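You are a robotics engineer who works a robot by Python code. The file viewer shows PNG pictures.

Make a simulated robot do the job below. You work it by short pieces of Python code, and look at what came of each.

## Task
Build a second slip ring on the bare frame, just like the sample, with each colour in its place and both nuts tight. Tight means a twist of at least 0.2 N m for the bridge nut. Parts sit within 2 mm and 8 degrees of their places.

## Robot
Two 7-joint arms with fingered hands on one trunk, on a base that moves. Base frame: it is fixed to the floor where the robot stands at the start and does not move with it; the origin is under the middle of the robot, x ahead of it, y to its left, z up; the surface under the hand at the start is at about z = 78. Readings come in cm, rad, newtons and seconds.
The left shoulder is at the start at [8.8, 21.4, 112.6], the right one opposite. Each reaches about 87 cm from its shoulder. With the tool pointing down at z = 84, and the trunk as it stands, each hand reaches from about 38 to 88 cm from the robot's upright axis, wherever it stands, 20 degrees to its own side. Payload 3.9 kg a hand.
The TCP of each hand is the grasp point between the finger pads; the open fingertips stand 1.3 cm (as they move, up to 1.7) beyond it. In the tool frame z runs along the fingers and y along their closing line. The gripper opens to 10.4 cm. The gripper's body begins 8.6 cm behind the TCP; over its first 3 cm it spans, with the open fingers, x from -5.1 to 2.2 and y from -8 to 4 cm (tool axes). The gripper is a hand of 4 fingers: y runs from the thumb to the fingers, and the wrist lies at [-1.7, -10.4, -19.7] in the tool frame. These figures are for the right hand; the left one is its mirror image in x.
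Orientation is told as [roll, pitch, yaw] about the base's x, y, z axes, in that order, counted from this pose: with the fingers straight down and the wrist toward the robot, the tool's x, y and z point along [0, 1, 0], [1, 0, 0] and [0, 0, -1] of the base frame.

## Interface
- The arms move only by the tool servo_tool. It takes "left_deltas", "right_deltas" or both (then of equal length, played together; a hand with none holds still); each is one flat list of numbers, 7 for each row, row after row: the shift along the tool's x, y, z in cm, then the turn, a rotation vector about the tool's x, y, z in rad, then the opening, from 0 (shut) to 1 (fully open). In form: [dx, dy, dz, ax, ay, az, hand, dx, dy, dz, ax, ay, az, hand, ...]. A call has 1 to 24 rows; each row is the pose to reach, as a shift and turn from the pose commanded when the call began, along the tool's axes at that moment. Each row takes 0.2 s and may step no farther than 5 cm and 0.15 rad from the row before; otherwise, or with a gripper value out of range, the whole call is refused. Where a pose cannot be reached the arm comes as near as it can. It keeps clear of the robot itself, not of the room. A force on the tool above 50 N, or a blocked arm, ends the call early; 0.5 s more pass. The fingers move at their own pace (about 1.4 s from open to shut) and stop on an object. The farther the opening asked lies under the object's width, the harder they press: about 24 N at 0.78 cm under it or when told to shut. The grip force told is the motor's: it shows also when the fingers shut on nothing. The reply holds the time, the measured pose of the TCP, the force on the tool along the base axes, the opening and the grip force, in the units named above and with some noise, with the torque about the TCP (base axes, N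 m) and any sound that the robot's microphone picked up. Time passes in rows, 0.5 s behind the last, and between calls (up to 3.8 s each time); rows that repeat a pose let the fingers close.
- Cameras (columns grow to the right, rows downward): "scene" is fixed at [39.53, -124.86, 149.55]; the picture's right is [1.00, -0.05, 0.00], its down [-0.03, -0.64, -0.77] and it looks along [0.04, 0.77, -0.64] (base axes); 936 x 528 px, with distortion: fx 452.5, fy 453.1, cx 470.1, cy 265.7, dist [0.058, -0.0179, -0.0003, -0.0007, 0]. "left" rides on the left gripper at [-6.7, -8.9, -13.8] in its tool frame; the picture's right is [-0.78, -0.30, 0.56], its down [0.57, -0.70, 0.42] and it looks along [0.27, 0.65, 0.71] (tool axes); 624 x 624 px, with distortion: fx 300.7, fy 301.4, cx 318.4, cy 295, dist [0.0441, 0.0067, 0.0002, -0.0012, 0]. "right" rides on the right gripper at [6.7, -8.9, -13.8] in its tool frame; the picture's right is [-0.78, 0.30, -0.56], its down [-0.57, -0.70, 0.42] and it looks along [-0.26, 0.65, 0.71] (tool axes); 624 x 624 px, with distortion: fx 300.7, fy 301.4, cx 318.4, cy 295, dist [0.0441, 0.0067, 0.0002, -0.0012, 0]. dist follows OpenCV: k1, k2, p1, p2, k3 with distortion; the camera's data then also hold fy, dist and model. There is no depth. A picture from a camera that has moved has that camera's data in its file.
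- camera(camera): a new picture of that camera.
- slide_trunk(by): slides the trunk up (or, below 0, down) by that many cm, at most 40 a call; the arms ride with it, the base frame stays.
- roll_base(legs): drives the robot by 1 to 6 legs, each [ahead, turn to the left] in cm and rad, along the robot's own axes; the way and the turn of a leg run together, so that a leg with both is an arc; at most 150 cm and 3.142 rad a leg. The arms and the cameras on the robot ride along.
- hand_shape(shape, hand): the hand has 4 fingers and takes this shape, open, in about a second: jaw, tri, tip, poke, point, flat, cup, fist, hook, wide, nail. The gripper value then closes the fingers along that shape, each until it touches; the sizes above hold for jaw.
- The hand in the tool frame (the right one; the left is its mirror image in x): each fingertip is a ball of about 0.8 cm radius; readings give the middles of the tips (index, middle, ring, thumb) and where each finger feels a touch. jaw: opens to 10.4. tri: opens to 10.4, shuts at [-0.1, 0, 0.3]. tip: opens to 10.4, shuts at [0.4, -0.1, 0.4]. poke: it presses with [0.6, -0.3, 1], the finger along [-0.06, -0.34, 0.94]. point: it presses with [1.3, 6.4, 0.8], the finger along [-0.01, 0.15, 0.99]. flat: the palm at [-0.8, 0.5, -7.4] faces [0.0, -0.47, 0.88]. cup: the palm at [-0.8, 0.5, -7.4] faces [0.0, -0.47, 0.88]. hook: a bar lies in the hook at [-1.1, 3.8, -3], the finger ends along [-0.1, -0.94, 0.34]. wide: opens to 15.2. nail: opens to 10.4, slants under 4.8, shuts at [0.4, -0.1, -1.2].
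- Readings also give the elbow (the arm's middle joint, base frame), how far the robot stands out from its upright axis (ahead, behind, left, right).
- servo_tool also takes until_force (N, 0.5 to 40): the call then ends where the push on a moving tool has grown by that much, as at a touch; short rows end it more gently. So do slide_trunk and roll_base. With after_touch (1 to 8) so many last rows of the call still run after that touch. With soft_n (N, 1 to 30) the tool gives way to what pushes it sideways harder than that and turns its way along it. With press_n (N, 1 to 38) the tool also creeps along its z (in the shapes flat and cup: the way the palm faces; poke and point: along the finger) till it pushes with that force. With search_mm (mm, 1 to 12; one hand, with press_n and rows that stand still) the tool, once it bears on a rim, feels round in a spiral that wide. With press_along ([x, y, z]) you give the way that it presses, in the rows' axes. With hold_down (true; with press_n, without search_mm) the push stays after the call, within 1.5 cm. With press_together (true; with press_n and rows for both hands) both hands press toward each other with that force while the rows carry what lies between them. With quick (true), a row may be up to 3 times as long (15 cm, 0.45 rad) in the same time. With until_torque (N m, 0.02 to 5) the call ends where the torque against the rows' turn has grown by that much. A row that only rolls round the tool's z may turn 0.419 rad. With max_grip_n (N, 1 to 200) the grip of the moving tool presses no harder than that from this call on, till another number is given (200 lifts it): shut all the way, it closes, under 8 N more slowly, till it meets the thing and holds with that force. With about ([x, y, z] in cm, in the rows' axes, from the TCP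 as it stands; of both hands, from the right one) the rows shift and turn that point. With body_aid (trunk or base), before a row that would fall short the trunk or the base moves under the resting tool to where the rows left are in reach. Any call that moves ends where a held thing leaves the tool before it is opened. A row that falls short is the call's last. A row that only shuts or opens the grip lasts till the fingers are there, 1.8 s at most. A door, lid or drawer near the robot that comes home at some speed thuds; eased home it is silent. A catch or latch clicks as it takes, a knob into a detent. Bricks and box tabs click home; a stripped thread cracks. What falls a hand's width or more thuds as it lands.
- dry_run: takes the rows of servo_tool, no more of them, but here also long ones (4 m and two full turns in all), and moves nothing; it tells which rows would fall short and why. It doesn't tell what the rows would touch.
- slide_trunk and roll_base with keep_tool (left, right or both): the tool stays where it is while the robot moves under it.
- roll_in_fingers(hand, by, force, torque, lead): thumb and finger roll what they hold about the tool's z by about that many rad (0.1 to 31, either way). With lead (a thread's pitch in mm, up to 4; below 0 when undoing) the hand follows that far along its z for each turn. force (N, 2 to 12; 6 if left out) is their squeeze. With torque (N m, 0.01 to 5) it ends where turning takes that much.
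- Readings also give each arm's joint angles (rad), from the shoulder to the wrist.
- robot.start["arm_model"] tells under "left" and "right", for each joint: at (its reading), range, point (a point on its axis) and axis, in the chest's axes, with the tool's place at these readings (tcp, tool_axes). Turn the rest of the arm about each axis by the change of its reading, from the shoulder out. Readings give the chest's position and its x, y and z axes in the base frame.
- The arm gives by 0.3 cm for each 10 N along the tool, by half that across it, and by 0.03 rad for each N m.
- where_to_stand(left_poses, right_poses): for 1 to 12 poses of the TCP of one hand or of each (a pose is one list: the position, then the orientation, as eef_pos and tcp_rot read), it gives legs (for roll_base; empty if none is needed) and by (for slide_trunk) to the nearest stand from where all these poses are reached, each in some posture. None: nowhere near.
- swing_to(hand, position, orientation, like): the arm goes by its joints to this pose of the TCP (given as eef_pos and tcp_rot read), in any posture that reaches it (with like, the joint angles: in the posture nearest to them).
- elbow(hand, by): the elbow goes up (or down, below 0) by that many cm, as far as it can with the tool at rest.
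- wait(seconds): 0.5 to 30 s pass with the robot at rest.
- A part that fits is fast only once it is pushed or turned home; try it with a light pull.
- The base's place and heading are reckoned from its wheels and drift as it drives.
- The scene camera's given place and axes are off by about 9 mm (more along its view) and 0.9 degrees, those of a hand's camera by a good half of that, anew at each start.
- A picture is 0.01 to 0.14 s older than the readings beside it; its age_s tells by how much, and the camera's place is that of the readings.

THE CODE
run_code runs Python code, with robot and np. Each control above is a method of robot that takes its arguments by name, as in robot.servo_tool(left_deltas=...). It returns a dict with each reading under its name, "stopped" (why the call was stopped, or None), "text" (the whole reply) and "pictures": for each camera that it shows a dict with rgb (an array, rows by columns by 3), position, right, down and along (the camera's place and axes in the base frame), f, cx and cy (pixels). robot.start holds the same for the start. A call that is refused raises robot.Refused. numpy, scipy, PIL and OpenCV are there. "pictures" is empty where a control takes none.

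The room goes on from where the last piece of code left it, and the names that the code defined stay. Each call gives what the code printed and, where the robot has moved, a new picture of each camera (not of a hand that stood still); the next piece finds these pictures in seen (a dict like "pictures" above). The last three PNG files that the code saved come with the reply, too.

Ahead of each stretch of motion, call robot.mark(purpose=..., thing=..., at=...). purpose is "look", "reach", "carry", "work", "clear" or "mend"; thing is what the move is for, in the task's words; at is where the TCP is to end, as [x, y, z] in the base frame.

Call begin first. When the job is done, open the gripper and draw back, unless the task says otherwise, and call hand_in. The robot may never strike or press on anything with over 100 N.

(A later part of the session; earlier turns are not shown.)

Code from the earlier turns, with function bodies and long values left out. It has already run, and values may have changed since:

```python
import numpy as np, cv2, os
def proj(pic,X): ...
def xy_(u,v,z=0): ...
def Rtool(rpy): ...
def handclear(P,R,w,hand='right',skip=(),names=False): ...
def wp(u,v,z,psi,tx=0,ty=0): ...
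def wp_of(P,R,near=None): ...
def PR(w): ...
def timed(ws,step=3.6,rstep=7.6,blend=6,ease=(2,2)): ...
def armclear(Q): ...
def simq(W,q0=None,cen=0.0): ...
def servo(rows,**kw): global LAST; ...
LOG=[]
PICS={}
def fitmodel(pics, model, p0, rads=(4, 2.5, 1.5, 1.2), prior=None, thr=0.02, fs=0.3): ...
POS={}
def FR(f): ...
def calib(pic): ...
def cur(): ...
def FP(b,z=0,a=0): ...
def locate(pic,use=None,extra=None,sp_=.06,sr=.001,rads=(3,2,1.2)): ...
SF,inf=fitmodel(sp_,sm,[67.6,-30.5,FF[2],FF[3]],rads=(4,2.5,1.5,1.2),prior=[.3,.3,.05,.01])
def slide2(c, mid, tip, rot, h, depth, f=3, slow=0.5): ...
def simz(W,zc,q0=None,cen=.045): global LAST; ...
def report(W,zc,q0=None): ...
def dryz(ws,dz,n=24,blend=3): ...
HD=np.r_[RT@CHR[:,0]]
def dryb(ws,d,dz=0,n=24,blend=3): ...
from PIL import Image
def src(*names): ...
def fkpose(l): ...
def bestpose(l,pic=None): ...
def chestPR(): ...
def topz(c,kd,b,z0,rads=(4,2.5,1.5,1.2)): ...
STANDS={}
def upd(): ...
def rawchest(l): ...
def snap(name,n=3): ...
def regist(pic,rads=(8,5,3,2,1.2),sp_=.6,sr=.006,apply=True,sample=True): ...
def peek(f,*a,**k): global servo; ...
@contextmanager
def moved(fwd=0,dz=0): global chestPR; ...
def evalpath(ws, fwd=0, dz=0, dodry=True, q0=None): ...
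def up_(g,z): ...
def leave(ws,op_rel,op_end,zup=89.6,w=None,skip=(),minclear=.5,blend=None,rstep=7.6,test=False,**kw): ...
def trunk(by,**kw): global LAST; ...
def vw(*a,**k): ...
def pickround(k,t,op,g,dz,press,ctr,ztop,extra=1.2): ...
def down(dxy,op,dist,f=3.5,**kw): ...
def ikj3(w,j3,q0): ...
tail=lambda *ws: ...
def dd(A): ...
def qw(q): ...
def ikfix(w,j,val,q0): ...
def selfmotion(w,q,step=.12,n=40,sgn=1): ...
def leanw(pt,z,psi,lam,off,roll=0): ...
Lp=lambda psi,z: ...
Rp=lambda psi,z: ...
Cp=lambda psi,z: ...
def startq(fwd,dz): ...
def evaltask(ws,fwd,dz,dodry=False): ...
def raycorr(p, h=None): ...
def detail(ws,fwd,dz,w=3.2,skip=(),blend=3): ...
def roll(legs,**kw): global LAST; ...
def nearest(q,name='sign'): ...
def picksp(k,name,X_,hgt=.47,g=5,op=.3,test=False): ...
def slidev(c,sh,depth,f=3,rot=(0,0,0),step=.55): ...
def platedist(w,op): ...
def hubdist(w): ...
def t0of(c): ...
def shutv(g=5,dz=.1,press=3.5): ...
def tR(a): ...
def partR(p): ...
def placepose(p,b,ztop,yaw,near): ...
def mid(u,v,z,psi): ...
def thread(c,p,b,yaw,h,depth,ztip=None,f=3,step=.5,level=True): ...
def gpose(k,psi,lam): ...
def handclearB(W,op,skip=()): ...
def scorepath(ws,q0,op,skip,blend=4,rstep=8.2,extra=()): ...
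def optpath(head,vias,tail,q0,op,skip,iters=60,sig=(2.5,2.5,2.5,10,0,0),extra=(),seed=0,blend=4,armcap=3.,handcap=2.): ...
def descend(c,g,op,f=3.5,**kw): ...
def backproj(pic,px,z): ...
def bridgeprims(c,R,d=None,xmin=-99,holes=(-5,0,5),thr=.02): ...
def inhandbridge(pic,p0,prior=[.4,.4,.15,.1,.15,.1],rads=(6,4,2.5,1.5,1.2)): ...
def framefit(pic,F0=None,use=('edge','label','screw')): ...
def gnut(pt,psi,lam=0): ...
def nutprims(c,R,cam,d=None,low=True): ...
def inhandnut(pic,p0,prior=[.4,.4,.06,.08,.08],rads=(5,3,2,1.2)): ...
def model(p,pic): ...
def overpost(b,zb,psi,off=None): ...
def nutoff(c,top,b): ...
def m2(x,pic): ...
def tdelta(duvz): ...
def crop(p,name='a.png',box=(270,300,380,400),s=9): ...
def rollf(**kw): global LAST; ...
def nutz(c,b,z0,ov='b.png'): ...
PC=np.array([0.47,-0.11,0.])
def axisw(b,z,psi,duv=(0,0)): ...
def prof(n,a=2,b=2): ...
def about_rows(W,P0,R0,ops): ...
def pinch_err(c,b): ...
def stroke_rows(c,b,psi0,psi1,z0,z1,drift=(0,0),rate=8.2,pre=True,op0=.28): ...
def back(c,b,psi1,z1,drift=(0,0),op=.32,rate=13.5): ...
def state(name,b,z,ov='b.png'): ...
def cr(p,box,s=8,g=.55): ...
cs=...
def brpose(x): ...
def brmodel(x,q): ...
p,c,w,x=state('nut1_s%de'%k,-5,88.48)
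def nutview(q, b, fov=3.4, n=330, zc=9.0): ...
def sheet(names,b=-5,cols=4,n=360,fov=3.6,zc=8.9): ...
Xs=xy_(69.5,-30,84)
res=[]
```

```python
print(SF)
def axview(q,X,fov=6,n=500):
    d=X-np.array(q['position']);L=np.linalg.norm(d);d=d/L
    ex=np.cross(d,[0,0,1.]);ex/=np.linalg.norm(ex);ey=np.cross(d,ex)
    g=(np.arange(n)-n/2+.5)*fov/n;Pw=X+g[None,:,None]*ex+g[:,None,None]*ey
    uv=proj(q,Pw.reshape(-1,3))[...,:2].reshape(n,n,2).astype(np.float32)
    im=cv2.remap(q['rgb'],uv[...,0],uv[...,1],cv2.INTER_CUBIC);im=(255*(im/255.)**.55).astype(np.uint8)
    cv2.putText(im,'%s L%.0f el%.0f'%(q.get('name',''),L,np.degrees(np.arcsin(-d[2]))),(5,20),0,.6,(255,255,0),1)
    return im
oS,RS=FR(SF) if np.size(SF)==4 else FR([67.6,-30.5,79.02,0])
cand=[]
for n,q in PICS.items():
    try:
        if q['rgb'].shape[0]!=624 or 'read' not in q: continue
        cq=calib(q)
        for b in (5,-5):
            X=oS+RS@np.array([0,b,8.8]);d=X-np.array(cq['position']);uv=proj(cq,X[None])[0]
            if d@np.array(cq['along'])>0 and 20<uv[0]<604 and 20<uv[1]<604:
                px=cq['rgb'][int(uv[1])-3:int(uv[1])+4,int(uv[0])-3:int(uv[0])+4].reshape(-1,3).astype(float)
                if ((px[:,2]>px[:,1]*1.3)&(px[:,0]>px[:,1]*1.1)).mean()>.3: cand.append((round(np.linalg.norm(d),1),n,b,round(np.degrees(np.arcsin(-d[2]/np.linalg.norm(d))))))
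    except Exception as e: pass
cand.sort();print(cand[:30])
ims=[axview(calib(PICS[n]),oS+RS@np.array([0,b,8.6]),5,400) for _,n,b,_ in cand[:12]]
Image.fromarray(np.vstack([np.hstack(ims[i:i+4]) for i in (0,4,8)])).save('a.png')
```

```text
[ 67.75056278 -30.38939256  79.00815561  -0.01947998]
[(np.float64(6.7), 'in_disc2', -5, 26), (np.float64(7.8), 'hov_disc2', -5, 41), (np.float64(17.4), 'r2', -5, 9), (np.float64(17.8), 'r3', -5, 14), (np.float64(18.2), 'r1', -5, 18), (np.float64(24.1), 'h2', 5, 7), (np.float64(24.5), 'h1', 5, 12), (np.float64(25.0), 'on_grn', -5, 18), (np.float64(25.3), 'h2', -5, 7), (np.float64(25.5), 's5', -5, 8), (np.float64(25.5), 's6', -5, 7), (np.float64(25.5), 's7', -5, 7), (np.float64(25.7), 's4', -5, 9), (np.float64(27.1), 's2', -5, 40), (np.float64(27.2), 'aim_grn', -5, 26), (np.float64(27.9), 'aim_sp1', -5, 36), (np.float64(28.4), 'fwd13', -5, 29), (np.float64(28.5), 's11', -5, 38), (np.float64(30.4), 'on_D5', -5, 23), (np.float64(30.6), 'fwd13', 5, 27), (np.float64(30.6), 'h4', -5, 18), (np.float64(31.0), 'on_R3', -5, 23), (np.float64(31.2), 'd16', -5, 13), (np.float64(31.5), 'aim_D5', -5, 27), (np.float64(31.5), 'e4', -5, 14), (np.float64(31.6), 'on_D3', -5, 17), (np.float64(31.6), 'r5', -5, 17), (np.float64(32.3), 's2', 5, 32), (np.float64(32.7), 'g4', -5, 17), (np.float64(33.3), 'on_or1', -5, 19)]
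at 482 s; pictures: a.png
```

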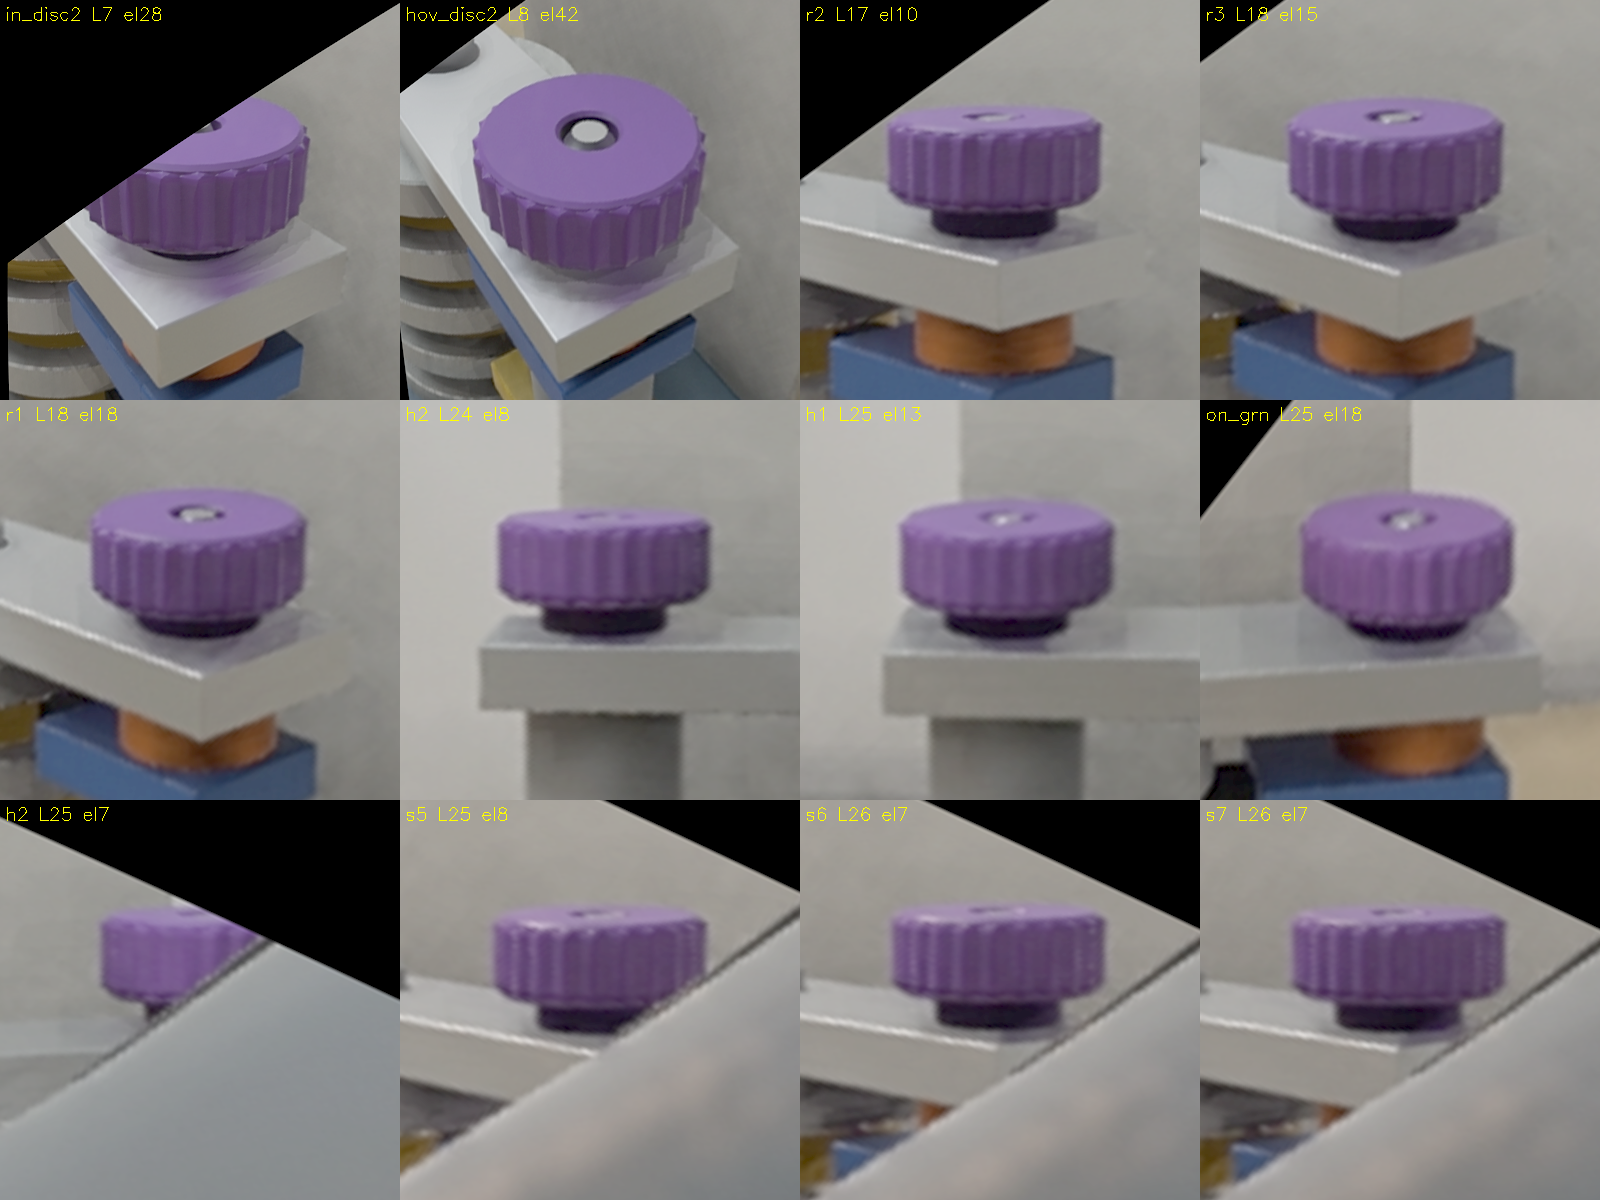

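```python
for names in (('nut1_s3','nut1_s3e'),('nut1_s6','nut1_s6e'),('nut1_s8','nut1_s7e'),('nut1_s9','nut1_s8e'),('nut1_s10','nut1_s9e'),('nut1_s11','nut1_s10e'),('nut1_s11','nut1_s11e')):
    pcs=[cs[n] for n in names]
    x,inf=fitmodel(pcs,brmodel,np.array([0,0.03,8.08,-.031,0.]),rads=(2,1.2,1.2),prior=np.array([.05,.05,.2,.05,.02]))
    print(names,x[:3].round(3),np.degrees(x[3:]).round(2),inf['n'],inf['of'],round(inf['rms'],2))
for l in LOG[-22:]: print(l['time'],l['right_contact_force'],l['right_wrist_torque'],l['right_opening'],l['right_gripper_force'])
```

```text
('nut1_s3', 'nut1_s3e') [0.02  0.031 8.085] [-1.86  0.03] 269 430 0.19
('nut1_s6', 'nut1_s6e') [0.018 0.033 8.081] [-1.86  0.03] 262 430 0.2
('nut1_s8', 'nut1_s7e') [0.017 0.039 8.079] [-1.82 -0.01] 272 430 0.2
('nut1_s9', 'nut1_s8e') [0.019 0.041 8.076] [-1.91  0.02] 267 430 0.18
('nut1_s10', 'nut1_s9e') [0.014 0.039 8.076] [-1.78  0.08] 262 430 0.2
('nut1_s11', 'nut1_s10e') [0.022 0.031 8.086] [-1.87  0.02] 253 430 0.19
('nut1_s11', 'nut1_s11e') [0.02  0.036 8.087] [-1.87 -0.05] 258 430 0.2
365.6 [-2.1, 1.4, -0.6] [0.01, -0.02, -0.02] 1.85 6.8
397.6 [-0.6, 0.4, -1.0] [-0.01, 0.03, 0.0] 2.74 0.1
400.7 [0.8, 0.1, 0.3] [-0.03, -0.04, -0.04] 3.35 0.0
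405.1 [-2.9, -0.3, -0.7] [0.02, -0.06, 0.03] 1.85 10.2
408.7 [-0.8, 0.4, -0.1] [-0.01, -0.01, 0.01] 3.34 0.0
414.0 [-1.7, 1.2, -0.2] [0.02, 0.02, 0.07] 1.96 6.5
417.6 [0.8, -0.2, 0.3] [0.0, -0.03, 0.03] 3.34 0.0
421.9 [-1.4, -0.4, -0.1] [-0.01, -0.01, 0.04] 1.85 9.9
425.6 [-0.5, -0.3, 1.1] [-0.01, -0.02, 0.01] 3.33 0.0
430.2 [-1.1, -0.2, 1.5] [-0.01, -0.01, 0.0] 1.93 10.3
433.9 [0.0, -0.4, -0.5] [-0.02, -0.01, 0.01] 3.39 0.0
438.5 [-1.0, -0.7, 0.0] [0.02, -0.02, 0.04] 1.88 10.0
442.2 [0.3, -0.1, 1.0] [0.02, 0.03, 0.05] 3.26 0.1
446.8 [-2.8, 0.4, -0.9] [-0.02, -0.04, 0.05] 1.84 10.2
450.4 [0.4, -0.1, -0.9] [0.02, -0.02, -0.02] 3.38 0.1
454.8 [-2.9, -1.0, -0.3] [0.01, -0.03, 0.0] 1.93 9.7
458.4 [0.6, -0.4, -0.6] [0.0, 0.02, -0.02] 3.34 0.0
463.3 [-1.3, 1.4, -0.6] [0.0, 0.02, -0.01] 2.01 4.6
466.8 [0.4, -0.9, 0.6] [0.02, -0.02, 0.02] 3.35 0.1
472.6 [-3.7, 0.6, -0.5] [-0.03, -0.06, -0.03] 1.83 16.3
476.2 [-0.5, -0.1, -1.0] [-0.02, 0.01, -0.01] 3.42 0.1
482.1 [-0.9, -0.5, 0.0] [0.05, -0.01, 0.03] 2.0 6.9
at 482 s; pictures: none, as the robot has not moved
```

```python
k=12
r=back(c,-5,212,86.82,drift=(0.02,-0.15))
p,c,w,x=state('nut1_s%d'%k,-5,88.45);cs[p['name']]=c
assert np.abs(pinch_err(c,-5)).max()<.35
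rows,W=stroke_rows(c,-5,w[3],97,86.76,86.76,drift=(-.02,.14),rate=6)
r=servo(rows,about=[float(x) for x in PC],max_grip_n=16,until_torque=0.1)
p,c,w,x=state('nut1_s%de'%k,-5,88.43);cs[p['name']]=c
Image.fromarray(sheet(['nut1_s9','nut1_s10','nut1_s11','nut1_s12','nut1_s9e','nut1_s10e','nut1_s11e','nut1_s12e'],n=400)).save('a.png')
```

```text
t 485.8 wp [  49.66  -49.98   86.71 -148.17   -0.23    0.  ] F [0.9, -0.8, 0.2] T [-0.02, -0.03, -0.01] open 3.39 grip 0.1 stopped None
   q [-0.955, 0.988, 0.374, 2.011, 1.312, -1.808, -2.787] elbow [ 32. -62. 121.] chestz 129.0 tips [[0.88, 2.45, -1.26], [-1.04, -0.47, -4.55], [-2.94, -0.67, -5.41], [0.16, -2.57, -1.38]]
   extra {"right joints allow a turn about the tool's z of": [3.142, -0.524]}
locate nut1_s12 [ 0.07  0.06 -0.14] [-0.0004  0.0007 -0.0003] 106 0.18
   true [ 49.53 -49.91  86.74 211.74  -0.27   0.02] pinch err [0.07 0.02]
nut top [-0.046 -0.027 88.372] 74 100 0.28
t 491.9 wp [ 50.19 -49.97  86.83  97.57  -0.11   0.11] F [-0.5, 0.8, -0.6] T [0.0, 0.02, 0.16] open 1.81 grip 16.6 stopped None
   q [-0.922, 0.387, 0.853, 1.915, 1.576, -1.484, -1.522] elbow [ 19. -60. 113.] chestz 129.31 tips [[0.88, 1.4, -1.15], [-1.05, -0.23, -5.7], [-2.95, -0.43, -6.36], [-0.21, -1.85, -1.34]]
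   extra {'right_touch': [[0.72, 0.94, -1.2], None, None, [0.01, -1.29, -1.29]], "right joints allow a turn about the tool's z of": [1.222, -2.443]}
locate nut1_s12e [ 0.24 -0.06 -0.05] [-0.0002 -0.0006 -0.0002] 88 0.22
   true [ 50.25 -50.11  86.85  97.48  -0.1    0.07] pinch err [ 0. -0.]
nut top [ 0.006  0.047 88.357] 65 100 0.28
at 492 s; pictures: scene, b.png, a.png
```

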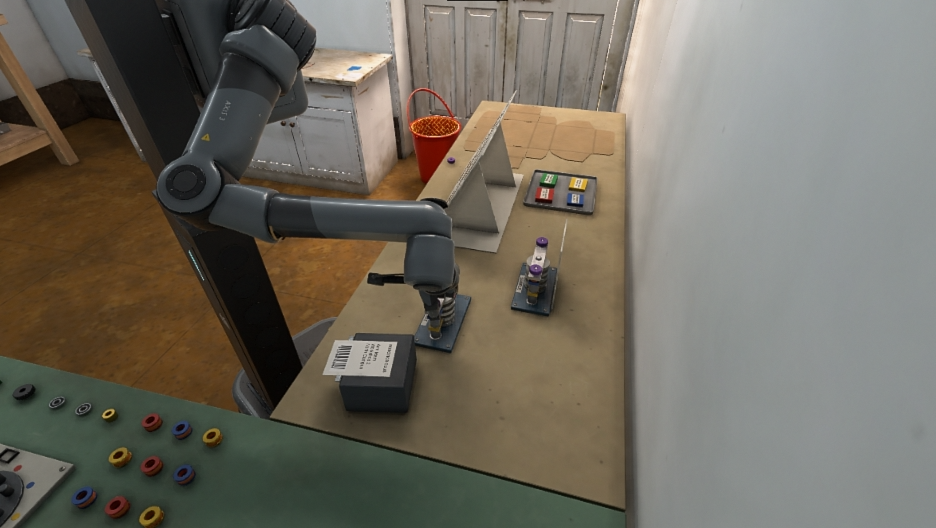

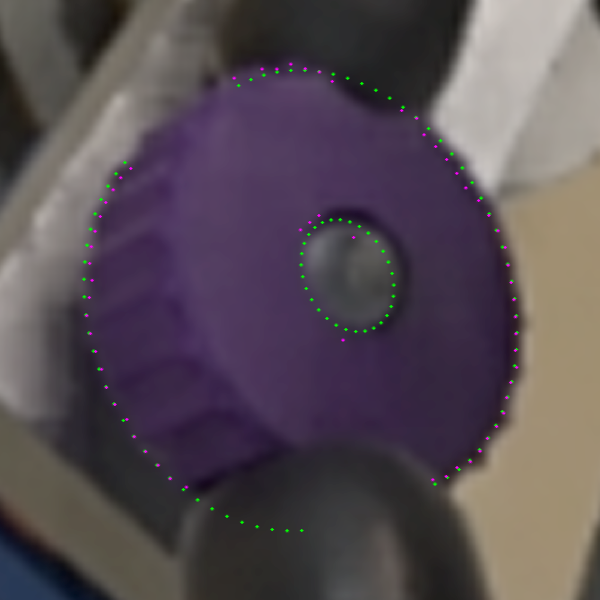

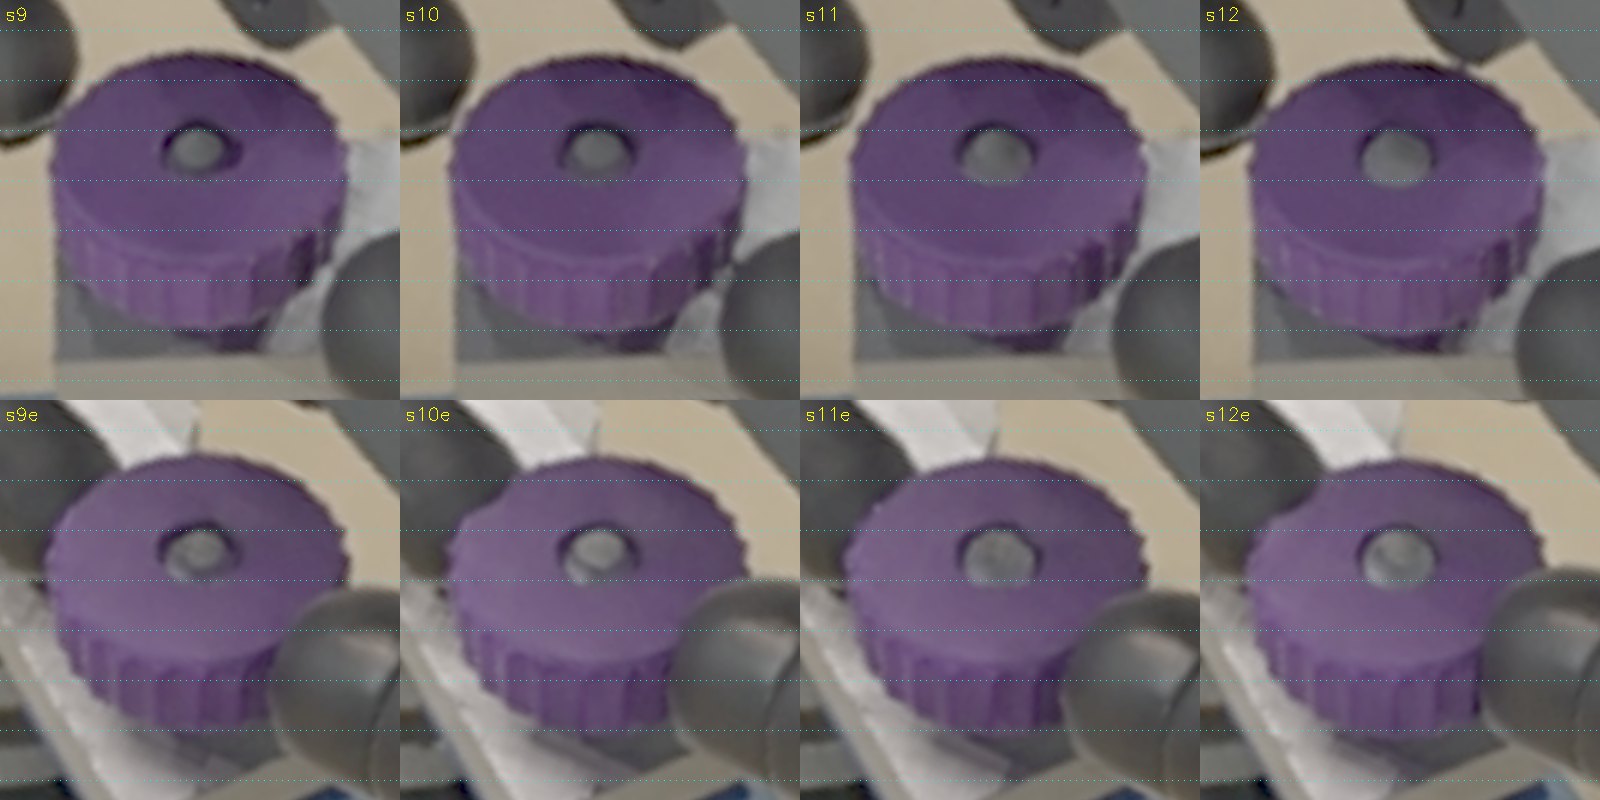

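```python
k=13
r=back(c,-5,180,86.78,drift=(0.02,-0.10))
p,c,w,x=state('nut1_s%d'%k,-5,88.41);cs[p['name']]=c
pp,inf,im=inhandnut(p,[.47,-.1,-1.65,0,0]);print('nut in tool by frame',((xy_(*FP(-5,9.4))-c['P'])@c['R']).round(2))
print(pinch_err(c,-5))
```

```text
t 495.2 wp [ 49.73 -49.86  86.69 179.91   0.     0.11] F [0.8, 0.6, -0.3] T [-0.04, -0.02, 0.03] open 3.38 grip 0.1 stopped None
   q [-0.906, 0.862, 0.511, 1.883, 1.503, -1.817, -2.45] elbow [ 30. -62. 119.] chestz 129.01 tips [[0.88, 2.39, -1.23], [-1.09, -0.48, -4.62], [-3.04, -0.69, -5.4], [0.02, -2.43, -1.35]]
   extra {"right joints allow a turn about the tool's z of": [2.618, -1.047]}
locate nut1_s13 [ 0.19  0.1  -0.08] [ 0.0002 -0.0005  0.    ] 91 0.16
   true [ 49.7  -49.8   86.76 179.85   0.02   0.1 ] pinch err [0.01 0.  ]
nut top [-0.019 -0.004 88.384] 68 100 0.26
held [ 0.46 -0.11 -1.66] [-0.3  4.5] 74 100 0.21
nut in tool by frame [ 0.48 -0.1  -1.66]
[0.01240319 0.00223058]
at 495 s; pictures: scene, right, b.png
```

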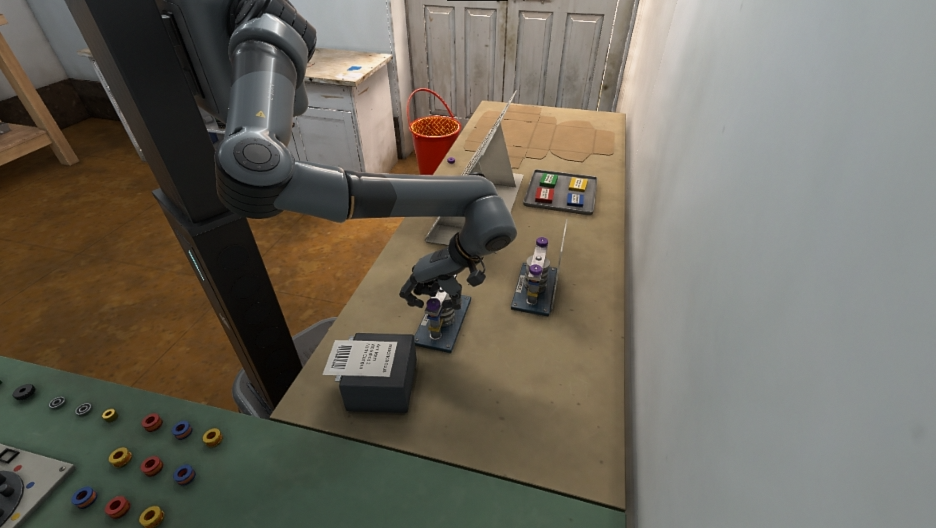

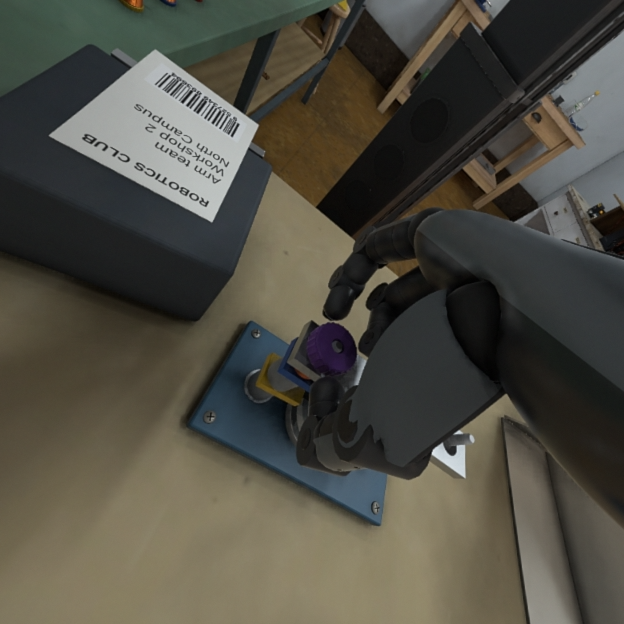

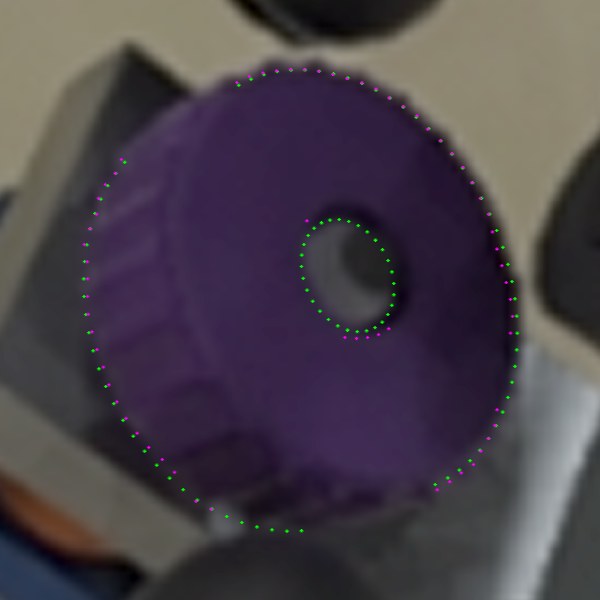

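```python
def tighten(deg,rate=2.5,tq=.26,shut=False,grip=24,dz=0):
    n=int(np.ceil(deg/rate));rows=[0,0,dz,0,0,0,0]*(2 if shut else 0)
    for a in np.linspace(0,np.radians(deg),n+1)[1:]: rows+=[0,0,dz,0,0,float(a),0]
    return servo([float(x) for x in rows],about=[float(x) for x in PC],max_grip_n=grip,until_torque=tq)
r=tighten(24,shut=True,dz=.04)
p=snap('nut1_t1');c=locate(p);cs['nut1_t1']=c;print(wp_of(c['P'],c['R'],150).round(2),pinch_err(c,-5).round(2))
Image.fromarray(sheet(['nut1_s13','nut1_t1'],cols=2,n=500,fov=5)).save('a.png')
```

```text
t 499.1 wp [ 49.85 -49.87  86.64 156.19  -0.06  -0.06] F [-3.1, -1.5, 1.1] T [0.01, -0.07, 0.18] open 1.77 grip 23.9 stopped None
   q [-0.899, 0.756, 0.62, 1.824, 1.599, -1.766, -2.199] elbow [ 28. -62. 117.] chestz 129.01 tips [[0.8, 1.39, -1.29], [-1.12, -0.19, -5.68], [-2.98, -0.35, -6.33], [-0.28, -1.84, -1.36]]
   extra {'right_touch': [[0.67, 0.98, -1.27], None, None, [-0.12, -1.32, -1.36]], "right joints allow a turn about the tool's z of": [2.269, -1.396]}
locate nut1_t1 [ 0.18 -0.01 -0.06] [-0.0001 -0.0005  0.0001] 61 0.21
[ 49.83 -49.88  86.72 156.15  -0.09  -0.14] [-0.06 -0.08]
at 499 s; pictures: scene, right, a.png
```

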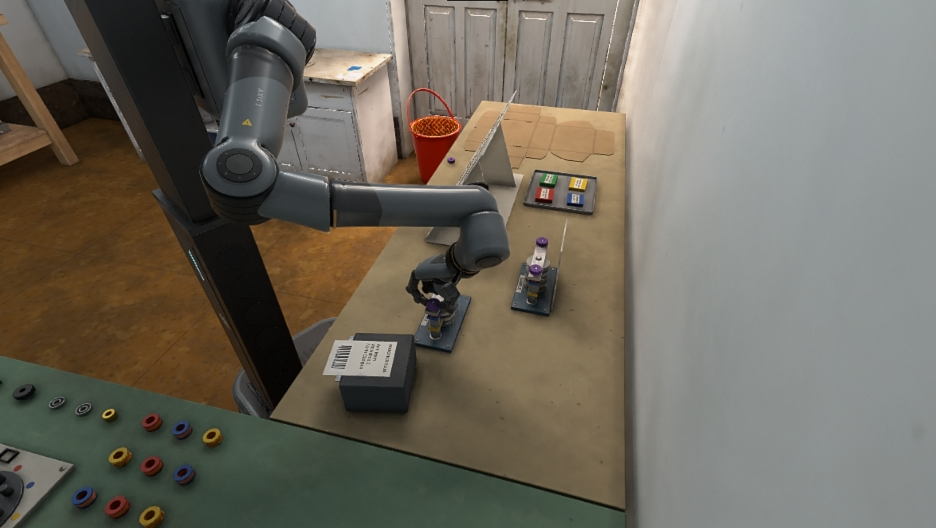

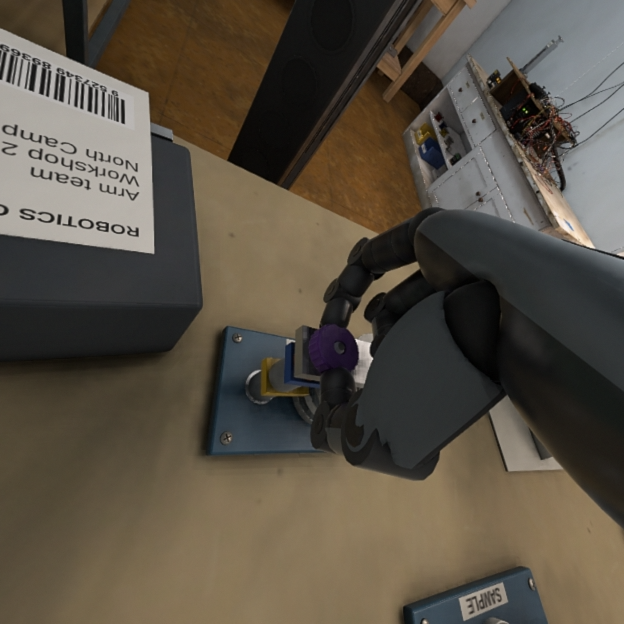

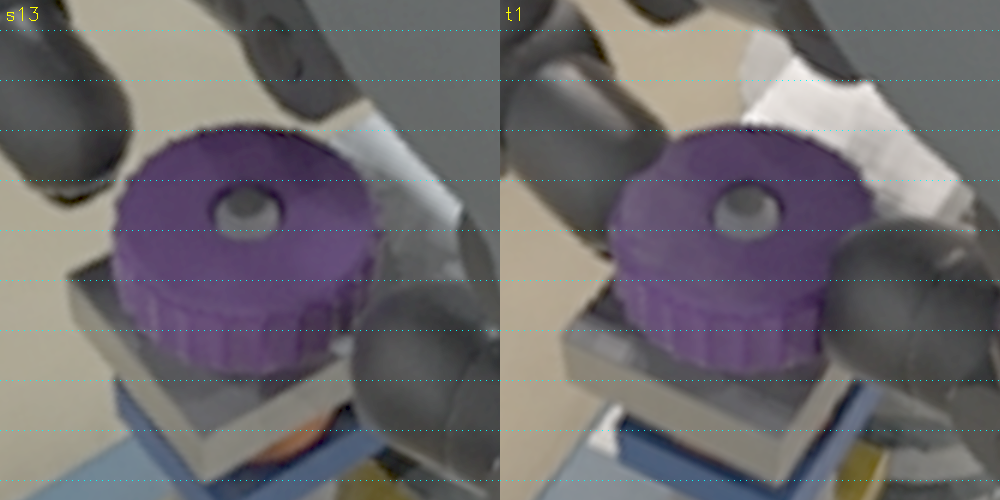

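```python
def nuttorque(r):
    P,R=np.array(r['right_eef_pos']),Rtool(r['right_tcp_rot']);d=-(R@PC)/100
    return r['right_wrist_torque'][2]+np.cross(d,r['right_contact_force'])[2]
def tighten(deg,rate=2.5,tq=.26,shut=False,grip=24,sh=(0,0,0)):
    n=int(np.ceil(deg/rate));t=tdelta(sh);rows=(list(t)+[0,0,0,0])*(2 if shut else 0)
    for f in np.linspace(0,1,n+1)[1:]: rows+=list(t*(1 if shut else f))+[0,0,np.radians(deg)*f,0]
    r=servo([float(x) for x in rows],about=[float(x) for x in PC],max_grip_n=grip,until_torque=tq);print('   torque about the nut',round(nuttorque(r),3));return r
r=tighten(30,rate=3,tq=.09,sh=(-.02,.02,0))
p=snap('nut1_t2');c=locate(p);cs['nut1_t2']=c;print(wp_of(c['P'],c['R'],150).round(2),pinch_err(c,-5).round(2))
Image.fromarray(sheet(['nut1_s13','nut1_t1','nut1_t2'],cols=3,n=500,fov=5)).save('a.png')
```

```text
t 501.2 wp [ 49.97 -49.76  86.64 137.74  -0.29   0.  ] F [-0.6, -0.4, -0.9] T [0.04, 0.0, 0.21] open 1.75 grip 23.7 stopped stopped in row 7 (right hand): the torque grew by the amount asked; the commanded pose is now the measured one
   q [-0.911, 0.667, 0.7, 1.815, 1.642, -1.691, -1.993] elbow [ 26. -62. 116.] chestz 129.01 tips [[0.93, 1.47, -1.14], [-1.12, -0.19, -5.68], [-2.98, -0.35, -6.33], [-0.18, -1.76, -1.43]]
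   extra {'right_touch': [[0.72, 0.97, -1.23], None, None, [-0.07, -1.33, -1.37]], "right joints allow a turn about the tool's z of": [1.92, -1.745], 'stopped in row 7 (right hand)': 'the torque grew by the amount asked; the commanded pose is now the measured one'}
   torque about the nut 0.211
locate nut1_t2 [ 0.19 -0.02 -0.07] [-0.0003 -0.0002  0.0001] 80 0.23
[ 50.   -49.89  86.69 137.67  -0.2   -0.01] [-0.03 -0.03]
at 501 s; pictures: scene, right, a.png
```

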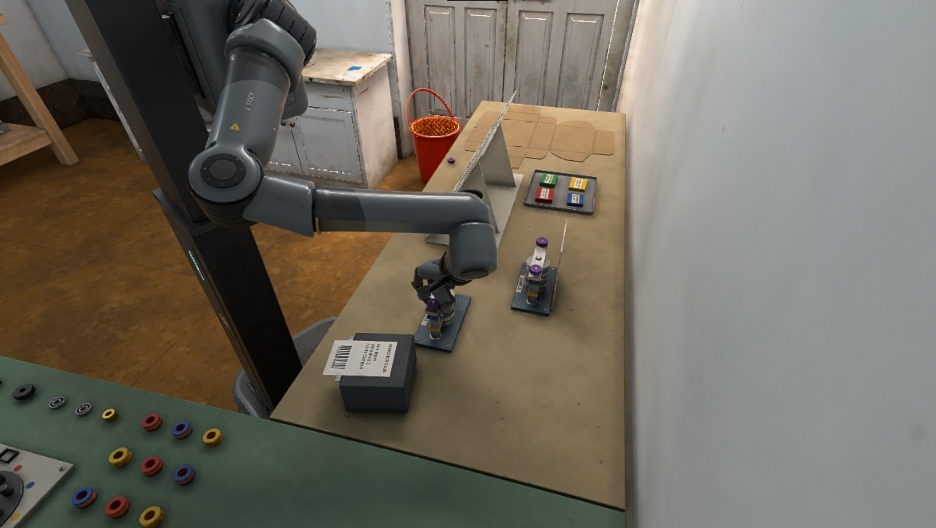

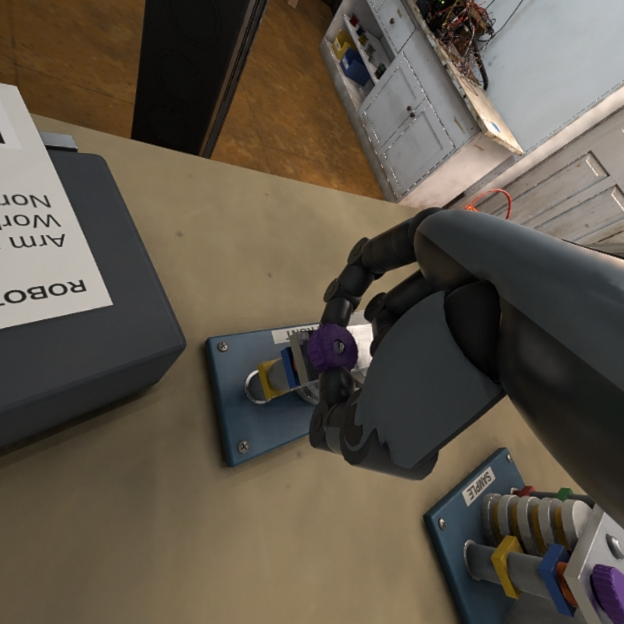

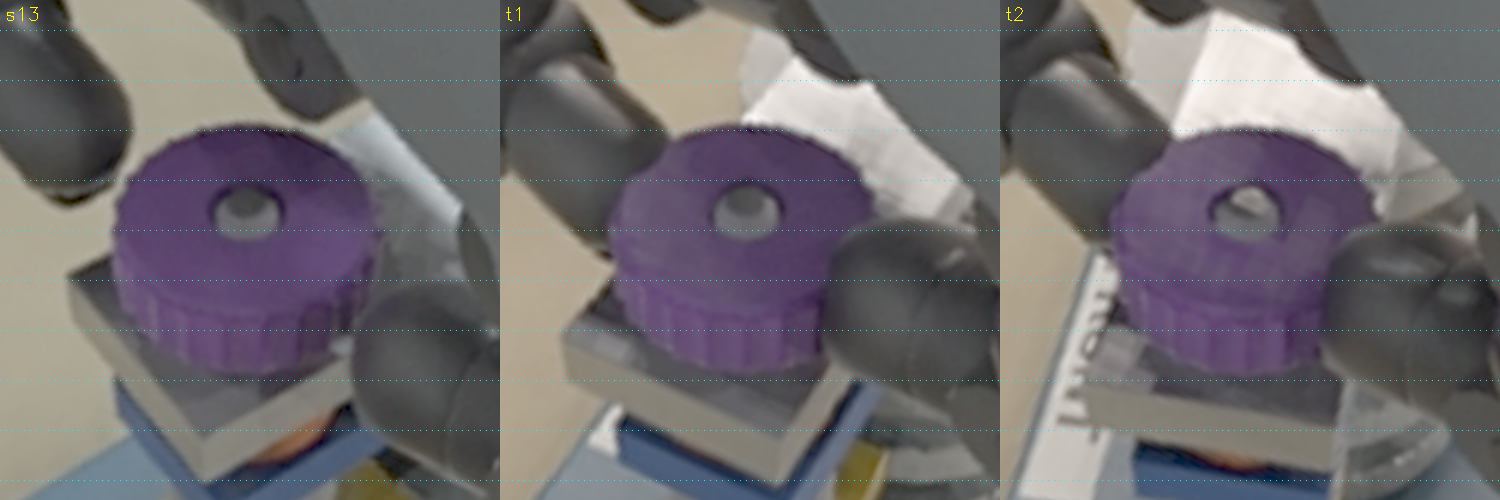

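```python
r=tighten(13,rate=2.2,tq=.16)
p=snap('nut1_t3');c=locate(p);cs['nut1_t3']=c;print(wp_of(c['P'],c['R'],150).round(2),pinch_err(c,-5).round(2))
Image.fromarray(sheet(['nut1_t1','nut1_t2','nut1_t3'],cols=3,n=500,fov=5)).save('a.png')
print(robot.camera(camera='scene')['text'][:300])
```

```text
t 502.7 wp [ 50.17 -49.89  86.55 124.85  -0.17   0.06] F [0.7, 0.4, 0.4] T [0.02, 0.02, 0.38] open 1.75 grip 24.2 stopped None
   q [-0.925, 0.597, 0.749, 1.831, 1.655, -1.618, -1.847] elbow [ 24. -62. 116.] chestz 129.01 tips [[0.95, 1.43, -1.11], [-1.12, -0.19, -5.68], [-2.98, -0.35, -6.33], [-0.12, -1.89, -1.45]]
   extra {'right_touch': [[0.68, 1.08, -1.19], None, None, [0.04, -1.29, -1.38]], "right joints allow a turn about the tool's z of": [1.745, -1.92]}
   torque about the nut 0.38
locate nut1_t3 [ 0.18 -0.03 -0.  ] [-0.0001 -0.     -0.    ] 74 0.14
[ 50.14 -49.91  86.72 124.75  -0.17  -0.07] [0.02 0.  ]
taken
at 503 s; pictures: scene, right, a.png
```

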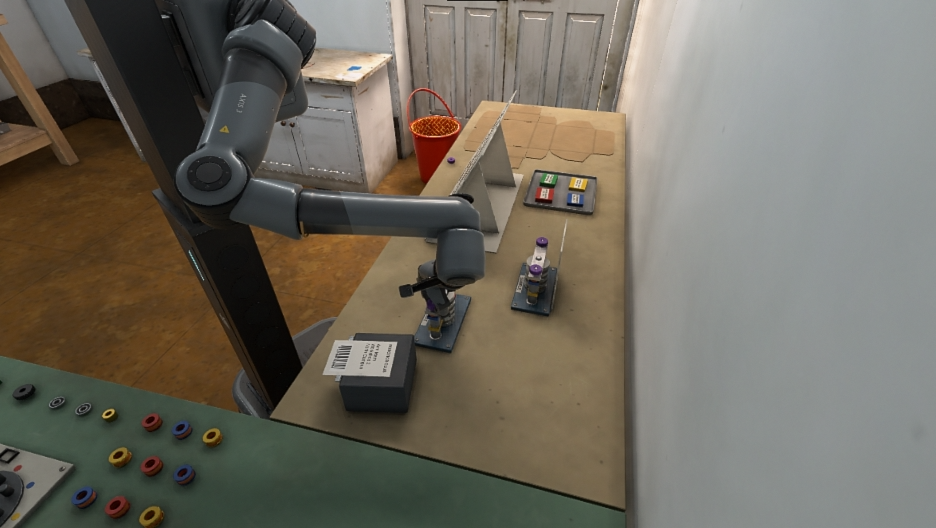

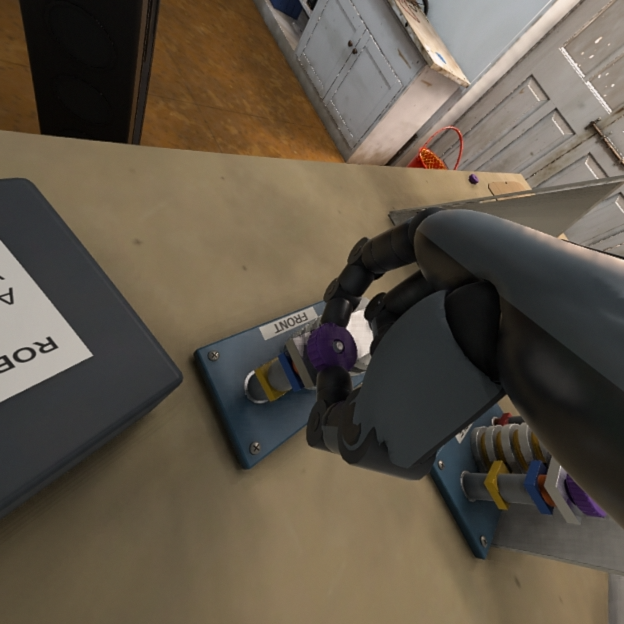

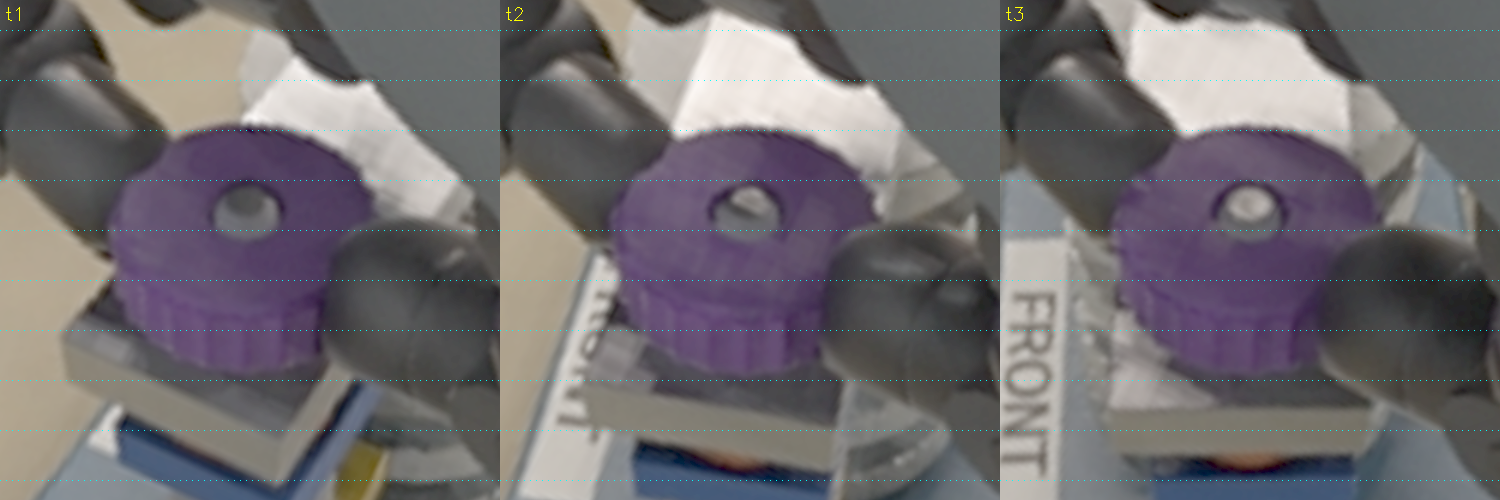

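```python
src('moved');src('ikb');src('leanw');src('dry');src('trunk');src('roll')
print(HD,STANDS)
g=gnut(POS['nut2'],75);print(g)
w0=wp_of(*cur(),125)
for fwd in (0,5):
  for dz in (0,-6,-12):
    for psi in (30,45,60,75,90,105,120):
        g=gnut(POS['nut2'],psi)
        ws=[up_(w0,92),wp(36,-30,95,(125+psi)/2),wp(30,-5,92,psi),up_(g,86),g]
        sh=np.r_[np.array(HD[:2])*fwd,dz,0,0,0]
        D=timed([w0]+ws,blend=4,ease=(0,0))
        with moved(fwd,dz):
            Q,ok=simq(D,None,.045);cl,nm,sc,el=armclear(Q)
        print(fwd,dz,psi,ok.all(),ok[-1],round(cl.min(),1),nm[cl.argmin()],'self',round(sc.min(),1),Q[-1].round(2),handclear(*PR(g),3.5,skip=('table','nut2'),names=True))
```

```text
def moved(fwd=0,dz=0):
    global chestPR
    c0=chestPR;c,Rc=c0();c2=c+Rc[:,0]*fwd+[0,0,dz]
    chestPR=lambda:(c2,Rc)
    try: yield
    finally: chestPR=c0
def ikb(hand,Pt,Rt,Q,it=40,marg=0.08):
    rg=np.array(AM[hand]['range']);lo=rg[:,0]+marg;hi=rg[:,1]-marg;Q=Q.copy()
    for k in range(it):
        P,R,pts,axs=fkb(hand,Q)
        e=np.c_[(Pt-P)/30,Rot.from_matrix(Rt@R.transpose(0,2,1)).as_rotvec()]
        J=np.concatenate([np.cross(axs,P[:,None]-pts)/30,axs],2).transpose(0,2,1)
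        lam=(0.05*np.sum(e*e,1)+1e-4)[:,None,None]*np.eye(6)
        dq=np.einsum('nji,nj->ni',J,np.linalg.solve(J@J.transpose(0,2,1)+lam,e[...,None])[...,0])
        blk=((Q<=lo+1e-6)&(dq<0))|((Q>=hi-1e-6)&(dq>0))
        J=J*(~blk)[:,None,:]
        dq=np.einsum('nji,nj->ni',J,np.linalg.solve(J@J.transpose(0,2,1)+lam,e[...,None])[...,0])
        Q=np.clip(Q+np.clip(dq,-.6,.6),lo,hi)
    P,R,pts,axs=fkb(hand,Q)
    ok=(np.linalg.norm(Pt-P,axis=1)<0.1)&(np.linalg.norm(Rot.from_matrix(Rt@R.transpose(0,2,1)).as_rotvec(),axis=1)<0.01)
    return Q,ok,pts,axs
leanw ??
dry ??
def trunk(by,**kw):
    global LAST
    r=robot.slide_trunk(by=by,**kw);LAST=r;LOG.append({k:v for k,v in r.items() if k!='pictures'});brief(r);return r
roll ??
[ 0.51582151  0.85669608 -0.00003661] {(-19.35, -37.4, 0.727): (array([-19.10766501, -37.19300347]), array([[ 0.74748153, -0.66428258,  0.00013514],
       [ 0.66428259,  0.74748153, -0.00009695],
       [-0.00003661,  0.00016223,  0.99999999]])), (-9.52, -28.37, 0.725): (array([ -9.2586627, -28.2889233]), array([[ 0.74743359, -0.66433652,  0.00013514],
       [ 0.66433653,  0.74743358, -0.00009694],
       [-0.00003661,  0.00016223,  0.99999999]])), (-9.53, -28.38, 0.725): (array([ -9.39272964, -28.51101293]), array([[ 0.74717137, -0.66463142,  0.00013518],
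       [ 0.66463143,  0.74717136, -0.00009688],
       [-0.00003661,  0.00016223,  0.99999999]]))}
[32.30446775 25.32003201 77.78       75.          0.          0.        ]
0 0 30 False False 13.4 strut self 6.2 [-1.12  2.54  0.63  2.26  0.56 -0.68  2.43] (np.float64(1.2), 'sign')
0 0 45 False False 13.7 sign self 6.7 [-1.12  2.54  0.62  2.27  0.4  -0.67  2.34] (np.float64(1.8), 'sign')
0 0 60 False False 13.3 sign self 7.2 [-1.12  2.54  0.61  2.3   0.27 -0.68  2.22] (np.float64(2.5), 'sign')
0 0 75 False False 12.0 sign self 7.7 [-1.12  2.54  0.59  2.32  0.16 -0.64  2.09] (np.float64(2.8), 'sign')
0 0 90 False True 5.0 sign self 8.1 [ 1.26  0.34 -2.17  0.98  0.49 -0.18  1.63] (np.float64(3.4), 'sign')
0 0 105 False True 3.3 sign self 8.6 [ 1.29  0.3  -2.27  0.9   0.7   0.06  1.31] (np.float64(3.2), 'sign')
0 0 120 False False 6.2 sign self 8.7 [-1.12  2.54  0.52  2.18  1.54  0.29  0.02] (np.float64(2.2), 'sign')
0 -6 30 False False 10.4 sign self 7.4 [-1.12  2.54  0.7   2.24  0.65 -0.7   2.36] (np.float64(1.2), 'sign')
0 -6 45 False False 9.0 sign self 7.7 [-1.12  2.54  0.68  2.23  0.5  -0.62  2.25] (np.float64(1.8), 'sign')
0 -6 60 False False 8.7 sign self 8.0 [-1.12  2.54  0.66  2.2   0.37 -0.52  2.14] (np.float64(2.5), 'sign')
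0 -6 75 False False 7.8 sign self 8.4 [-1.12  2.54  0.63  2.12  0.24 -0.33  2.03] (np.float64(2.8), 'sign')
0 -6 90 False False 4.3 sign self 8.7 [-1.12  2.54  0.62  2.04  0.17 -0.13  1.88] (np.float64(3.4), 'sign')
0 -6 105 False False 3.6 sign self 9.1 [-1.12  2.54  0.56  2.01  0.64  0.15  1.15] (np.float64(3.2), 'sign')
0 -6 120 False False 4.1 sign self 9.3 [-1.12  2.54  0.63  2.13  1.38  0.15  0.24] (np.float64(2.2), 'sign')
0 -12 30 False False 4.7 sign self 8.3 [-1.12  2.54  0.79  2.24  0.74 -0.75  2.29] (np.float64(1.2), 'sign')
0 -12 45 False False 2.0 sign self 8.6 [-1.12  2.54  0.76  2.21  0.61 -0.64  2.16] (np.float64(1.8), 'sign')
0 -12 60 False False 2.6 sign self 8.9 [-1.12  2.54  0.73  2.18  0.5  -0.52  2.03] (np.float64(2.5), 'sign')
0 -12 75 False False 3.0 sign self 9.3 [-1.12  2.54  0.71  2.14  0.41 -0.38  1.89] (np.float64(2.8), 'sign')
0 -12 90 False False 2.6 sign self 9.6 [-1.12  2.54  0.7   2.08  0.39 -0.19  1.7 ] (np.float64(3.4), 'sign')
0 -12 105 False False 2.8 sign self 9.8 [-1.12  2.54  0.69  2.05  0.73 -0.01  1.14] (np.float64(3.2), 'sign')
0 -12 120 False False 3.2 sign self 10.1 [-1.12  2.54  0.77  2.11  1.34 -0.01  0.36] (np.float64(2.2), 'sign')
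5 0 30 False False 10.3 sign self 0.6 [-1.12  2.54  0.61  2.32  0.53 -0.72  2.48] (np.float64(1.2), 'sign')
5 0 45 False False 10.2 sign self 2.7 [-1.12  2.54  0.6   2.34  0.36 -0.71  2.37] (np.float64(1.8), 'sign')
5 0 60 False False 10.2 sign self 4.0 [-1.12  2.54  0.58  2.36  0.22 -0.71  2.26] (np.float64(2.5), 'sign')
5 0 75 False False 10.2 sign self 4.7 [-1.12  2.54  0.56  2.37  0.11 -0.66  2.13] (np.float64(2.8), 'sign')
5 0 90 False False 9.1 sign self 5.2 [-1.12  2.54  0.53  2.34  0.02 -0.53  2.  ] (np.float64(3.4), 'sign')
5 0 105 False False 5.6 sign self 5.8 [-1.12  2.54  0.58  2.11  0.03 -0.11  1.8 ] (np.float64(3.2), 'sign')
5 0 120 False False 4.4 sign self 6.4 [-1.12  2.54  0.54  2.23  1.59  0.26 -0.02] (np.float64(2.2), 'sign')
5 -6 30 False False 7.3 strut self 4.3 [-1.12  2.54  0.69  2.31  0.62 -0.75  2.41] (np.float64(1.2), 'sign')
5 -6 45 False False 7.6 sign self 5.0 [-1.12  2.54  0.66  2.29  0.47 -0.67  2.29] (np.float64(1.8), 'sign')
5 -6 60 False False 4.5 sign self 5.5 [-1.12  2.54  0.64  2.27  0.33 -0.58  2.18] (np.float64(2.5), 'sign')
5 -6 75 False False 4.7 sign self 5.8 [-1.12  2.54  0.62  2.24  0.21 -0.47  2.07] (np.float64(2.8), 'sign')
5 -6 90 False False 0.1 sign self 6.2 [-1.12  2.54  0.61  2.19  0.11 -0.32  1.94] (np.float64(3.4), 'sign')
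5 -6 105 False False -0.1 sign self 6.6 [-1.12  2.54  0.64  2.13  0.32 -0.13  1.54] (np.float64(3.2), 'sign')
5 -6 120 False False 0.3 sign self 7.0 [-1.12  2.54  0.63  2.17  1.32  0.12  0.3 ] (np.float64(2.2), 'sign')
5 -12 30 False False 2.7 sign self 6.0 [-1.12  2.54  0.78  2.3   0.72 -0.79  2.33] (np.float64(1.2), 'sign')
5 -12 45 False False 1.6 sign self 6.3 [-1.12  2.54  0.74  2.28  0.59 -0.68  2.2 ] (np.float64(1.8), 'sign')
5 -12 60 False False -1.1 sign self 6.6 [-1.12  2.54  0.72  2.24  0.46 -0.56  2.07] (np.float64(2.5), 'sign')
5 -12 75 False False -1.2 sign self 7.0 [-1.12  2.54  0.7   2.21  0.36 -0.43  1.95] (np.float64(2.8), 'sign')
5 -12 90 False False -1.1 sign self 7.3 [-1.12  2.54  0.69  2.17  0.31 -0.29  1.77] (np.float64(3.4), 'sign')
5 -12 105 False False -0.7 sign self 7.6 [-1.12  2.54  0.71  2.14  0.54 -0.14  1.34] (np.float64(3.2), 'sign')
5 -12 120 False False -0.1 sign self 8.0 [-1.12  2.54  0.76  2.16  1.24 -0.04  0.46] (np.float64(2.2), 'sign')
at 503 s; pictures: none, as the robot has not moved
```

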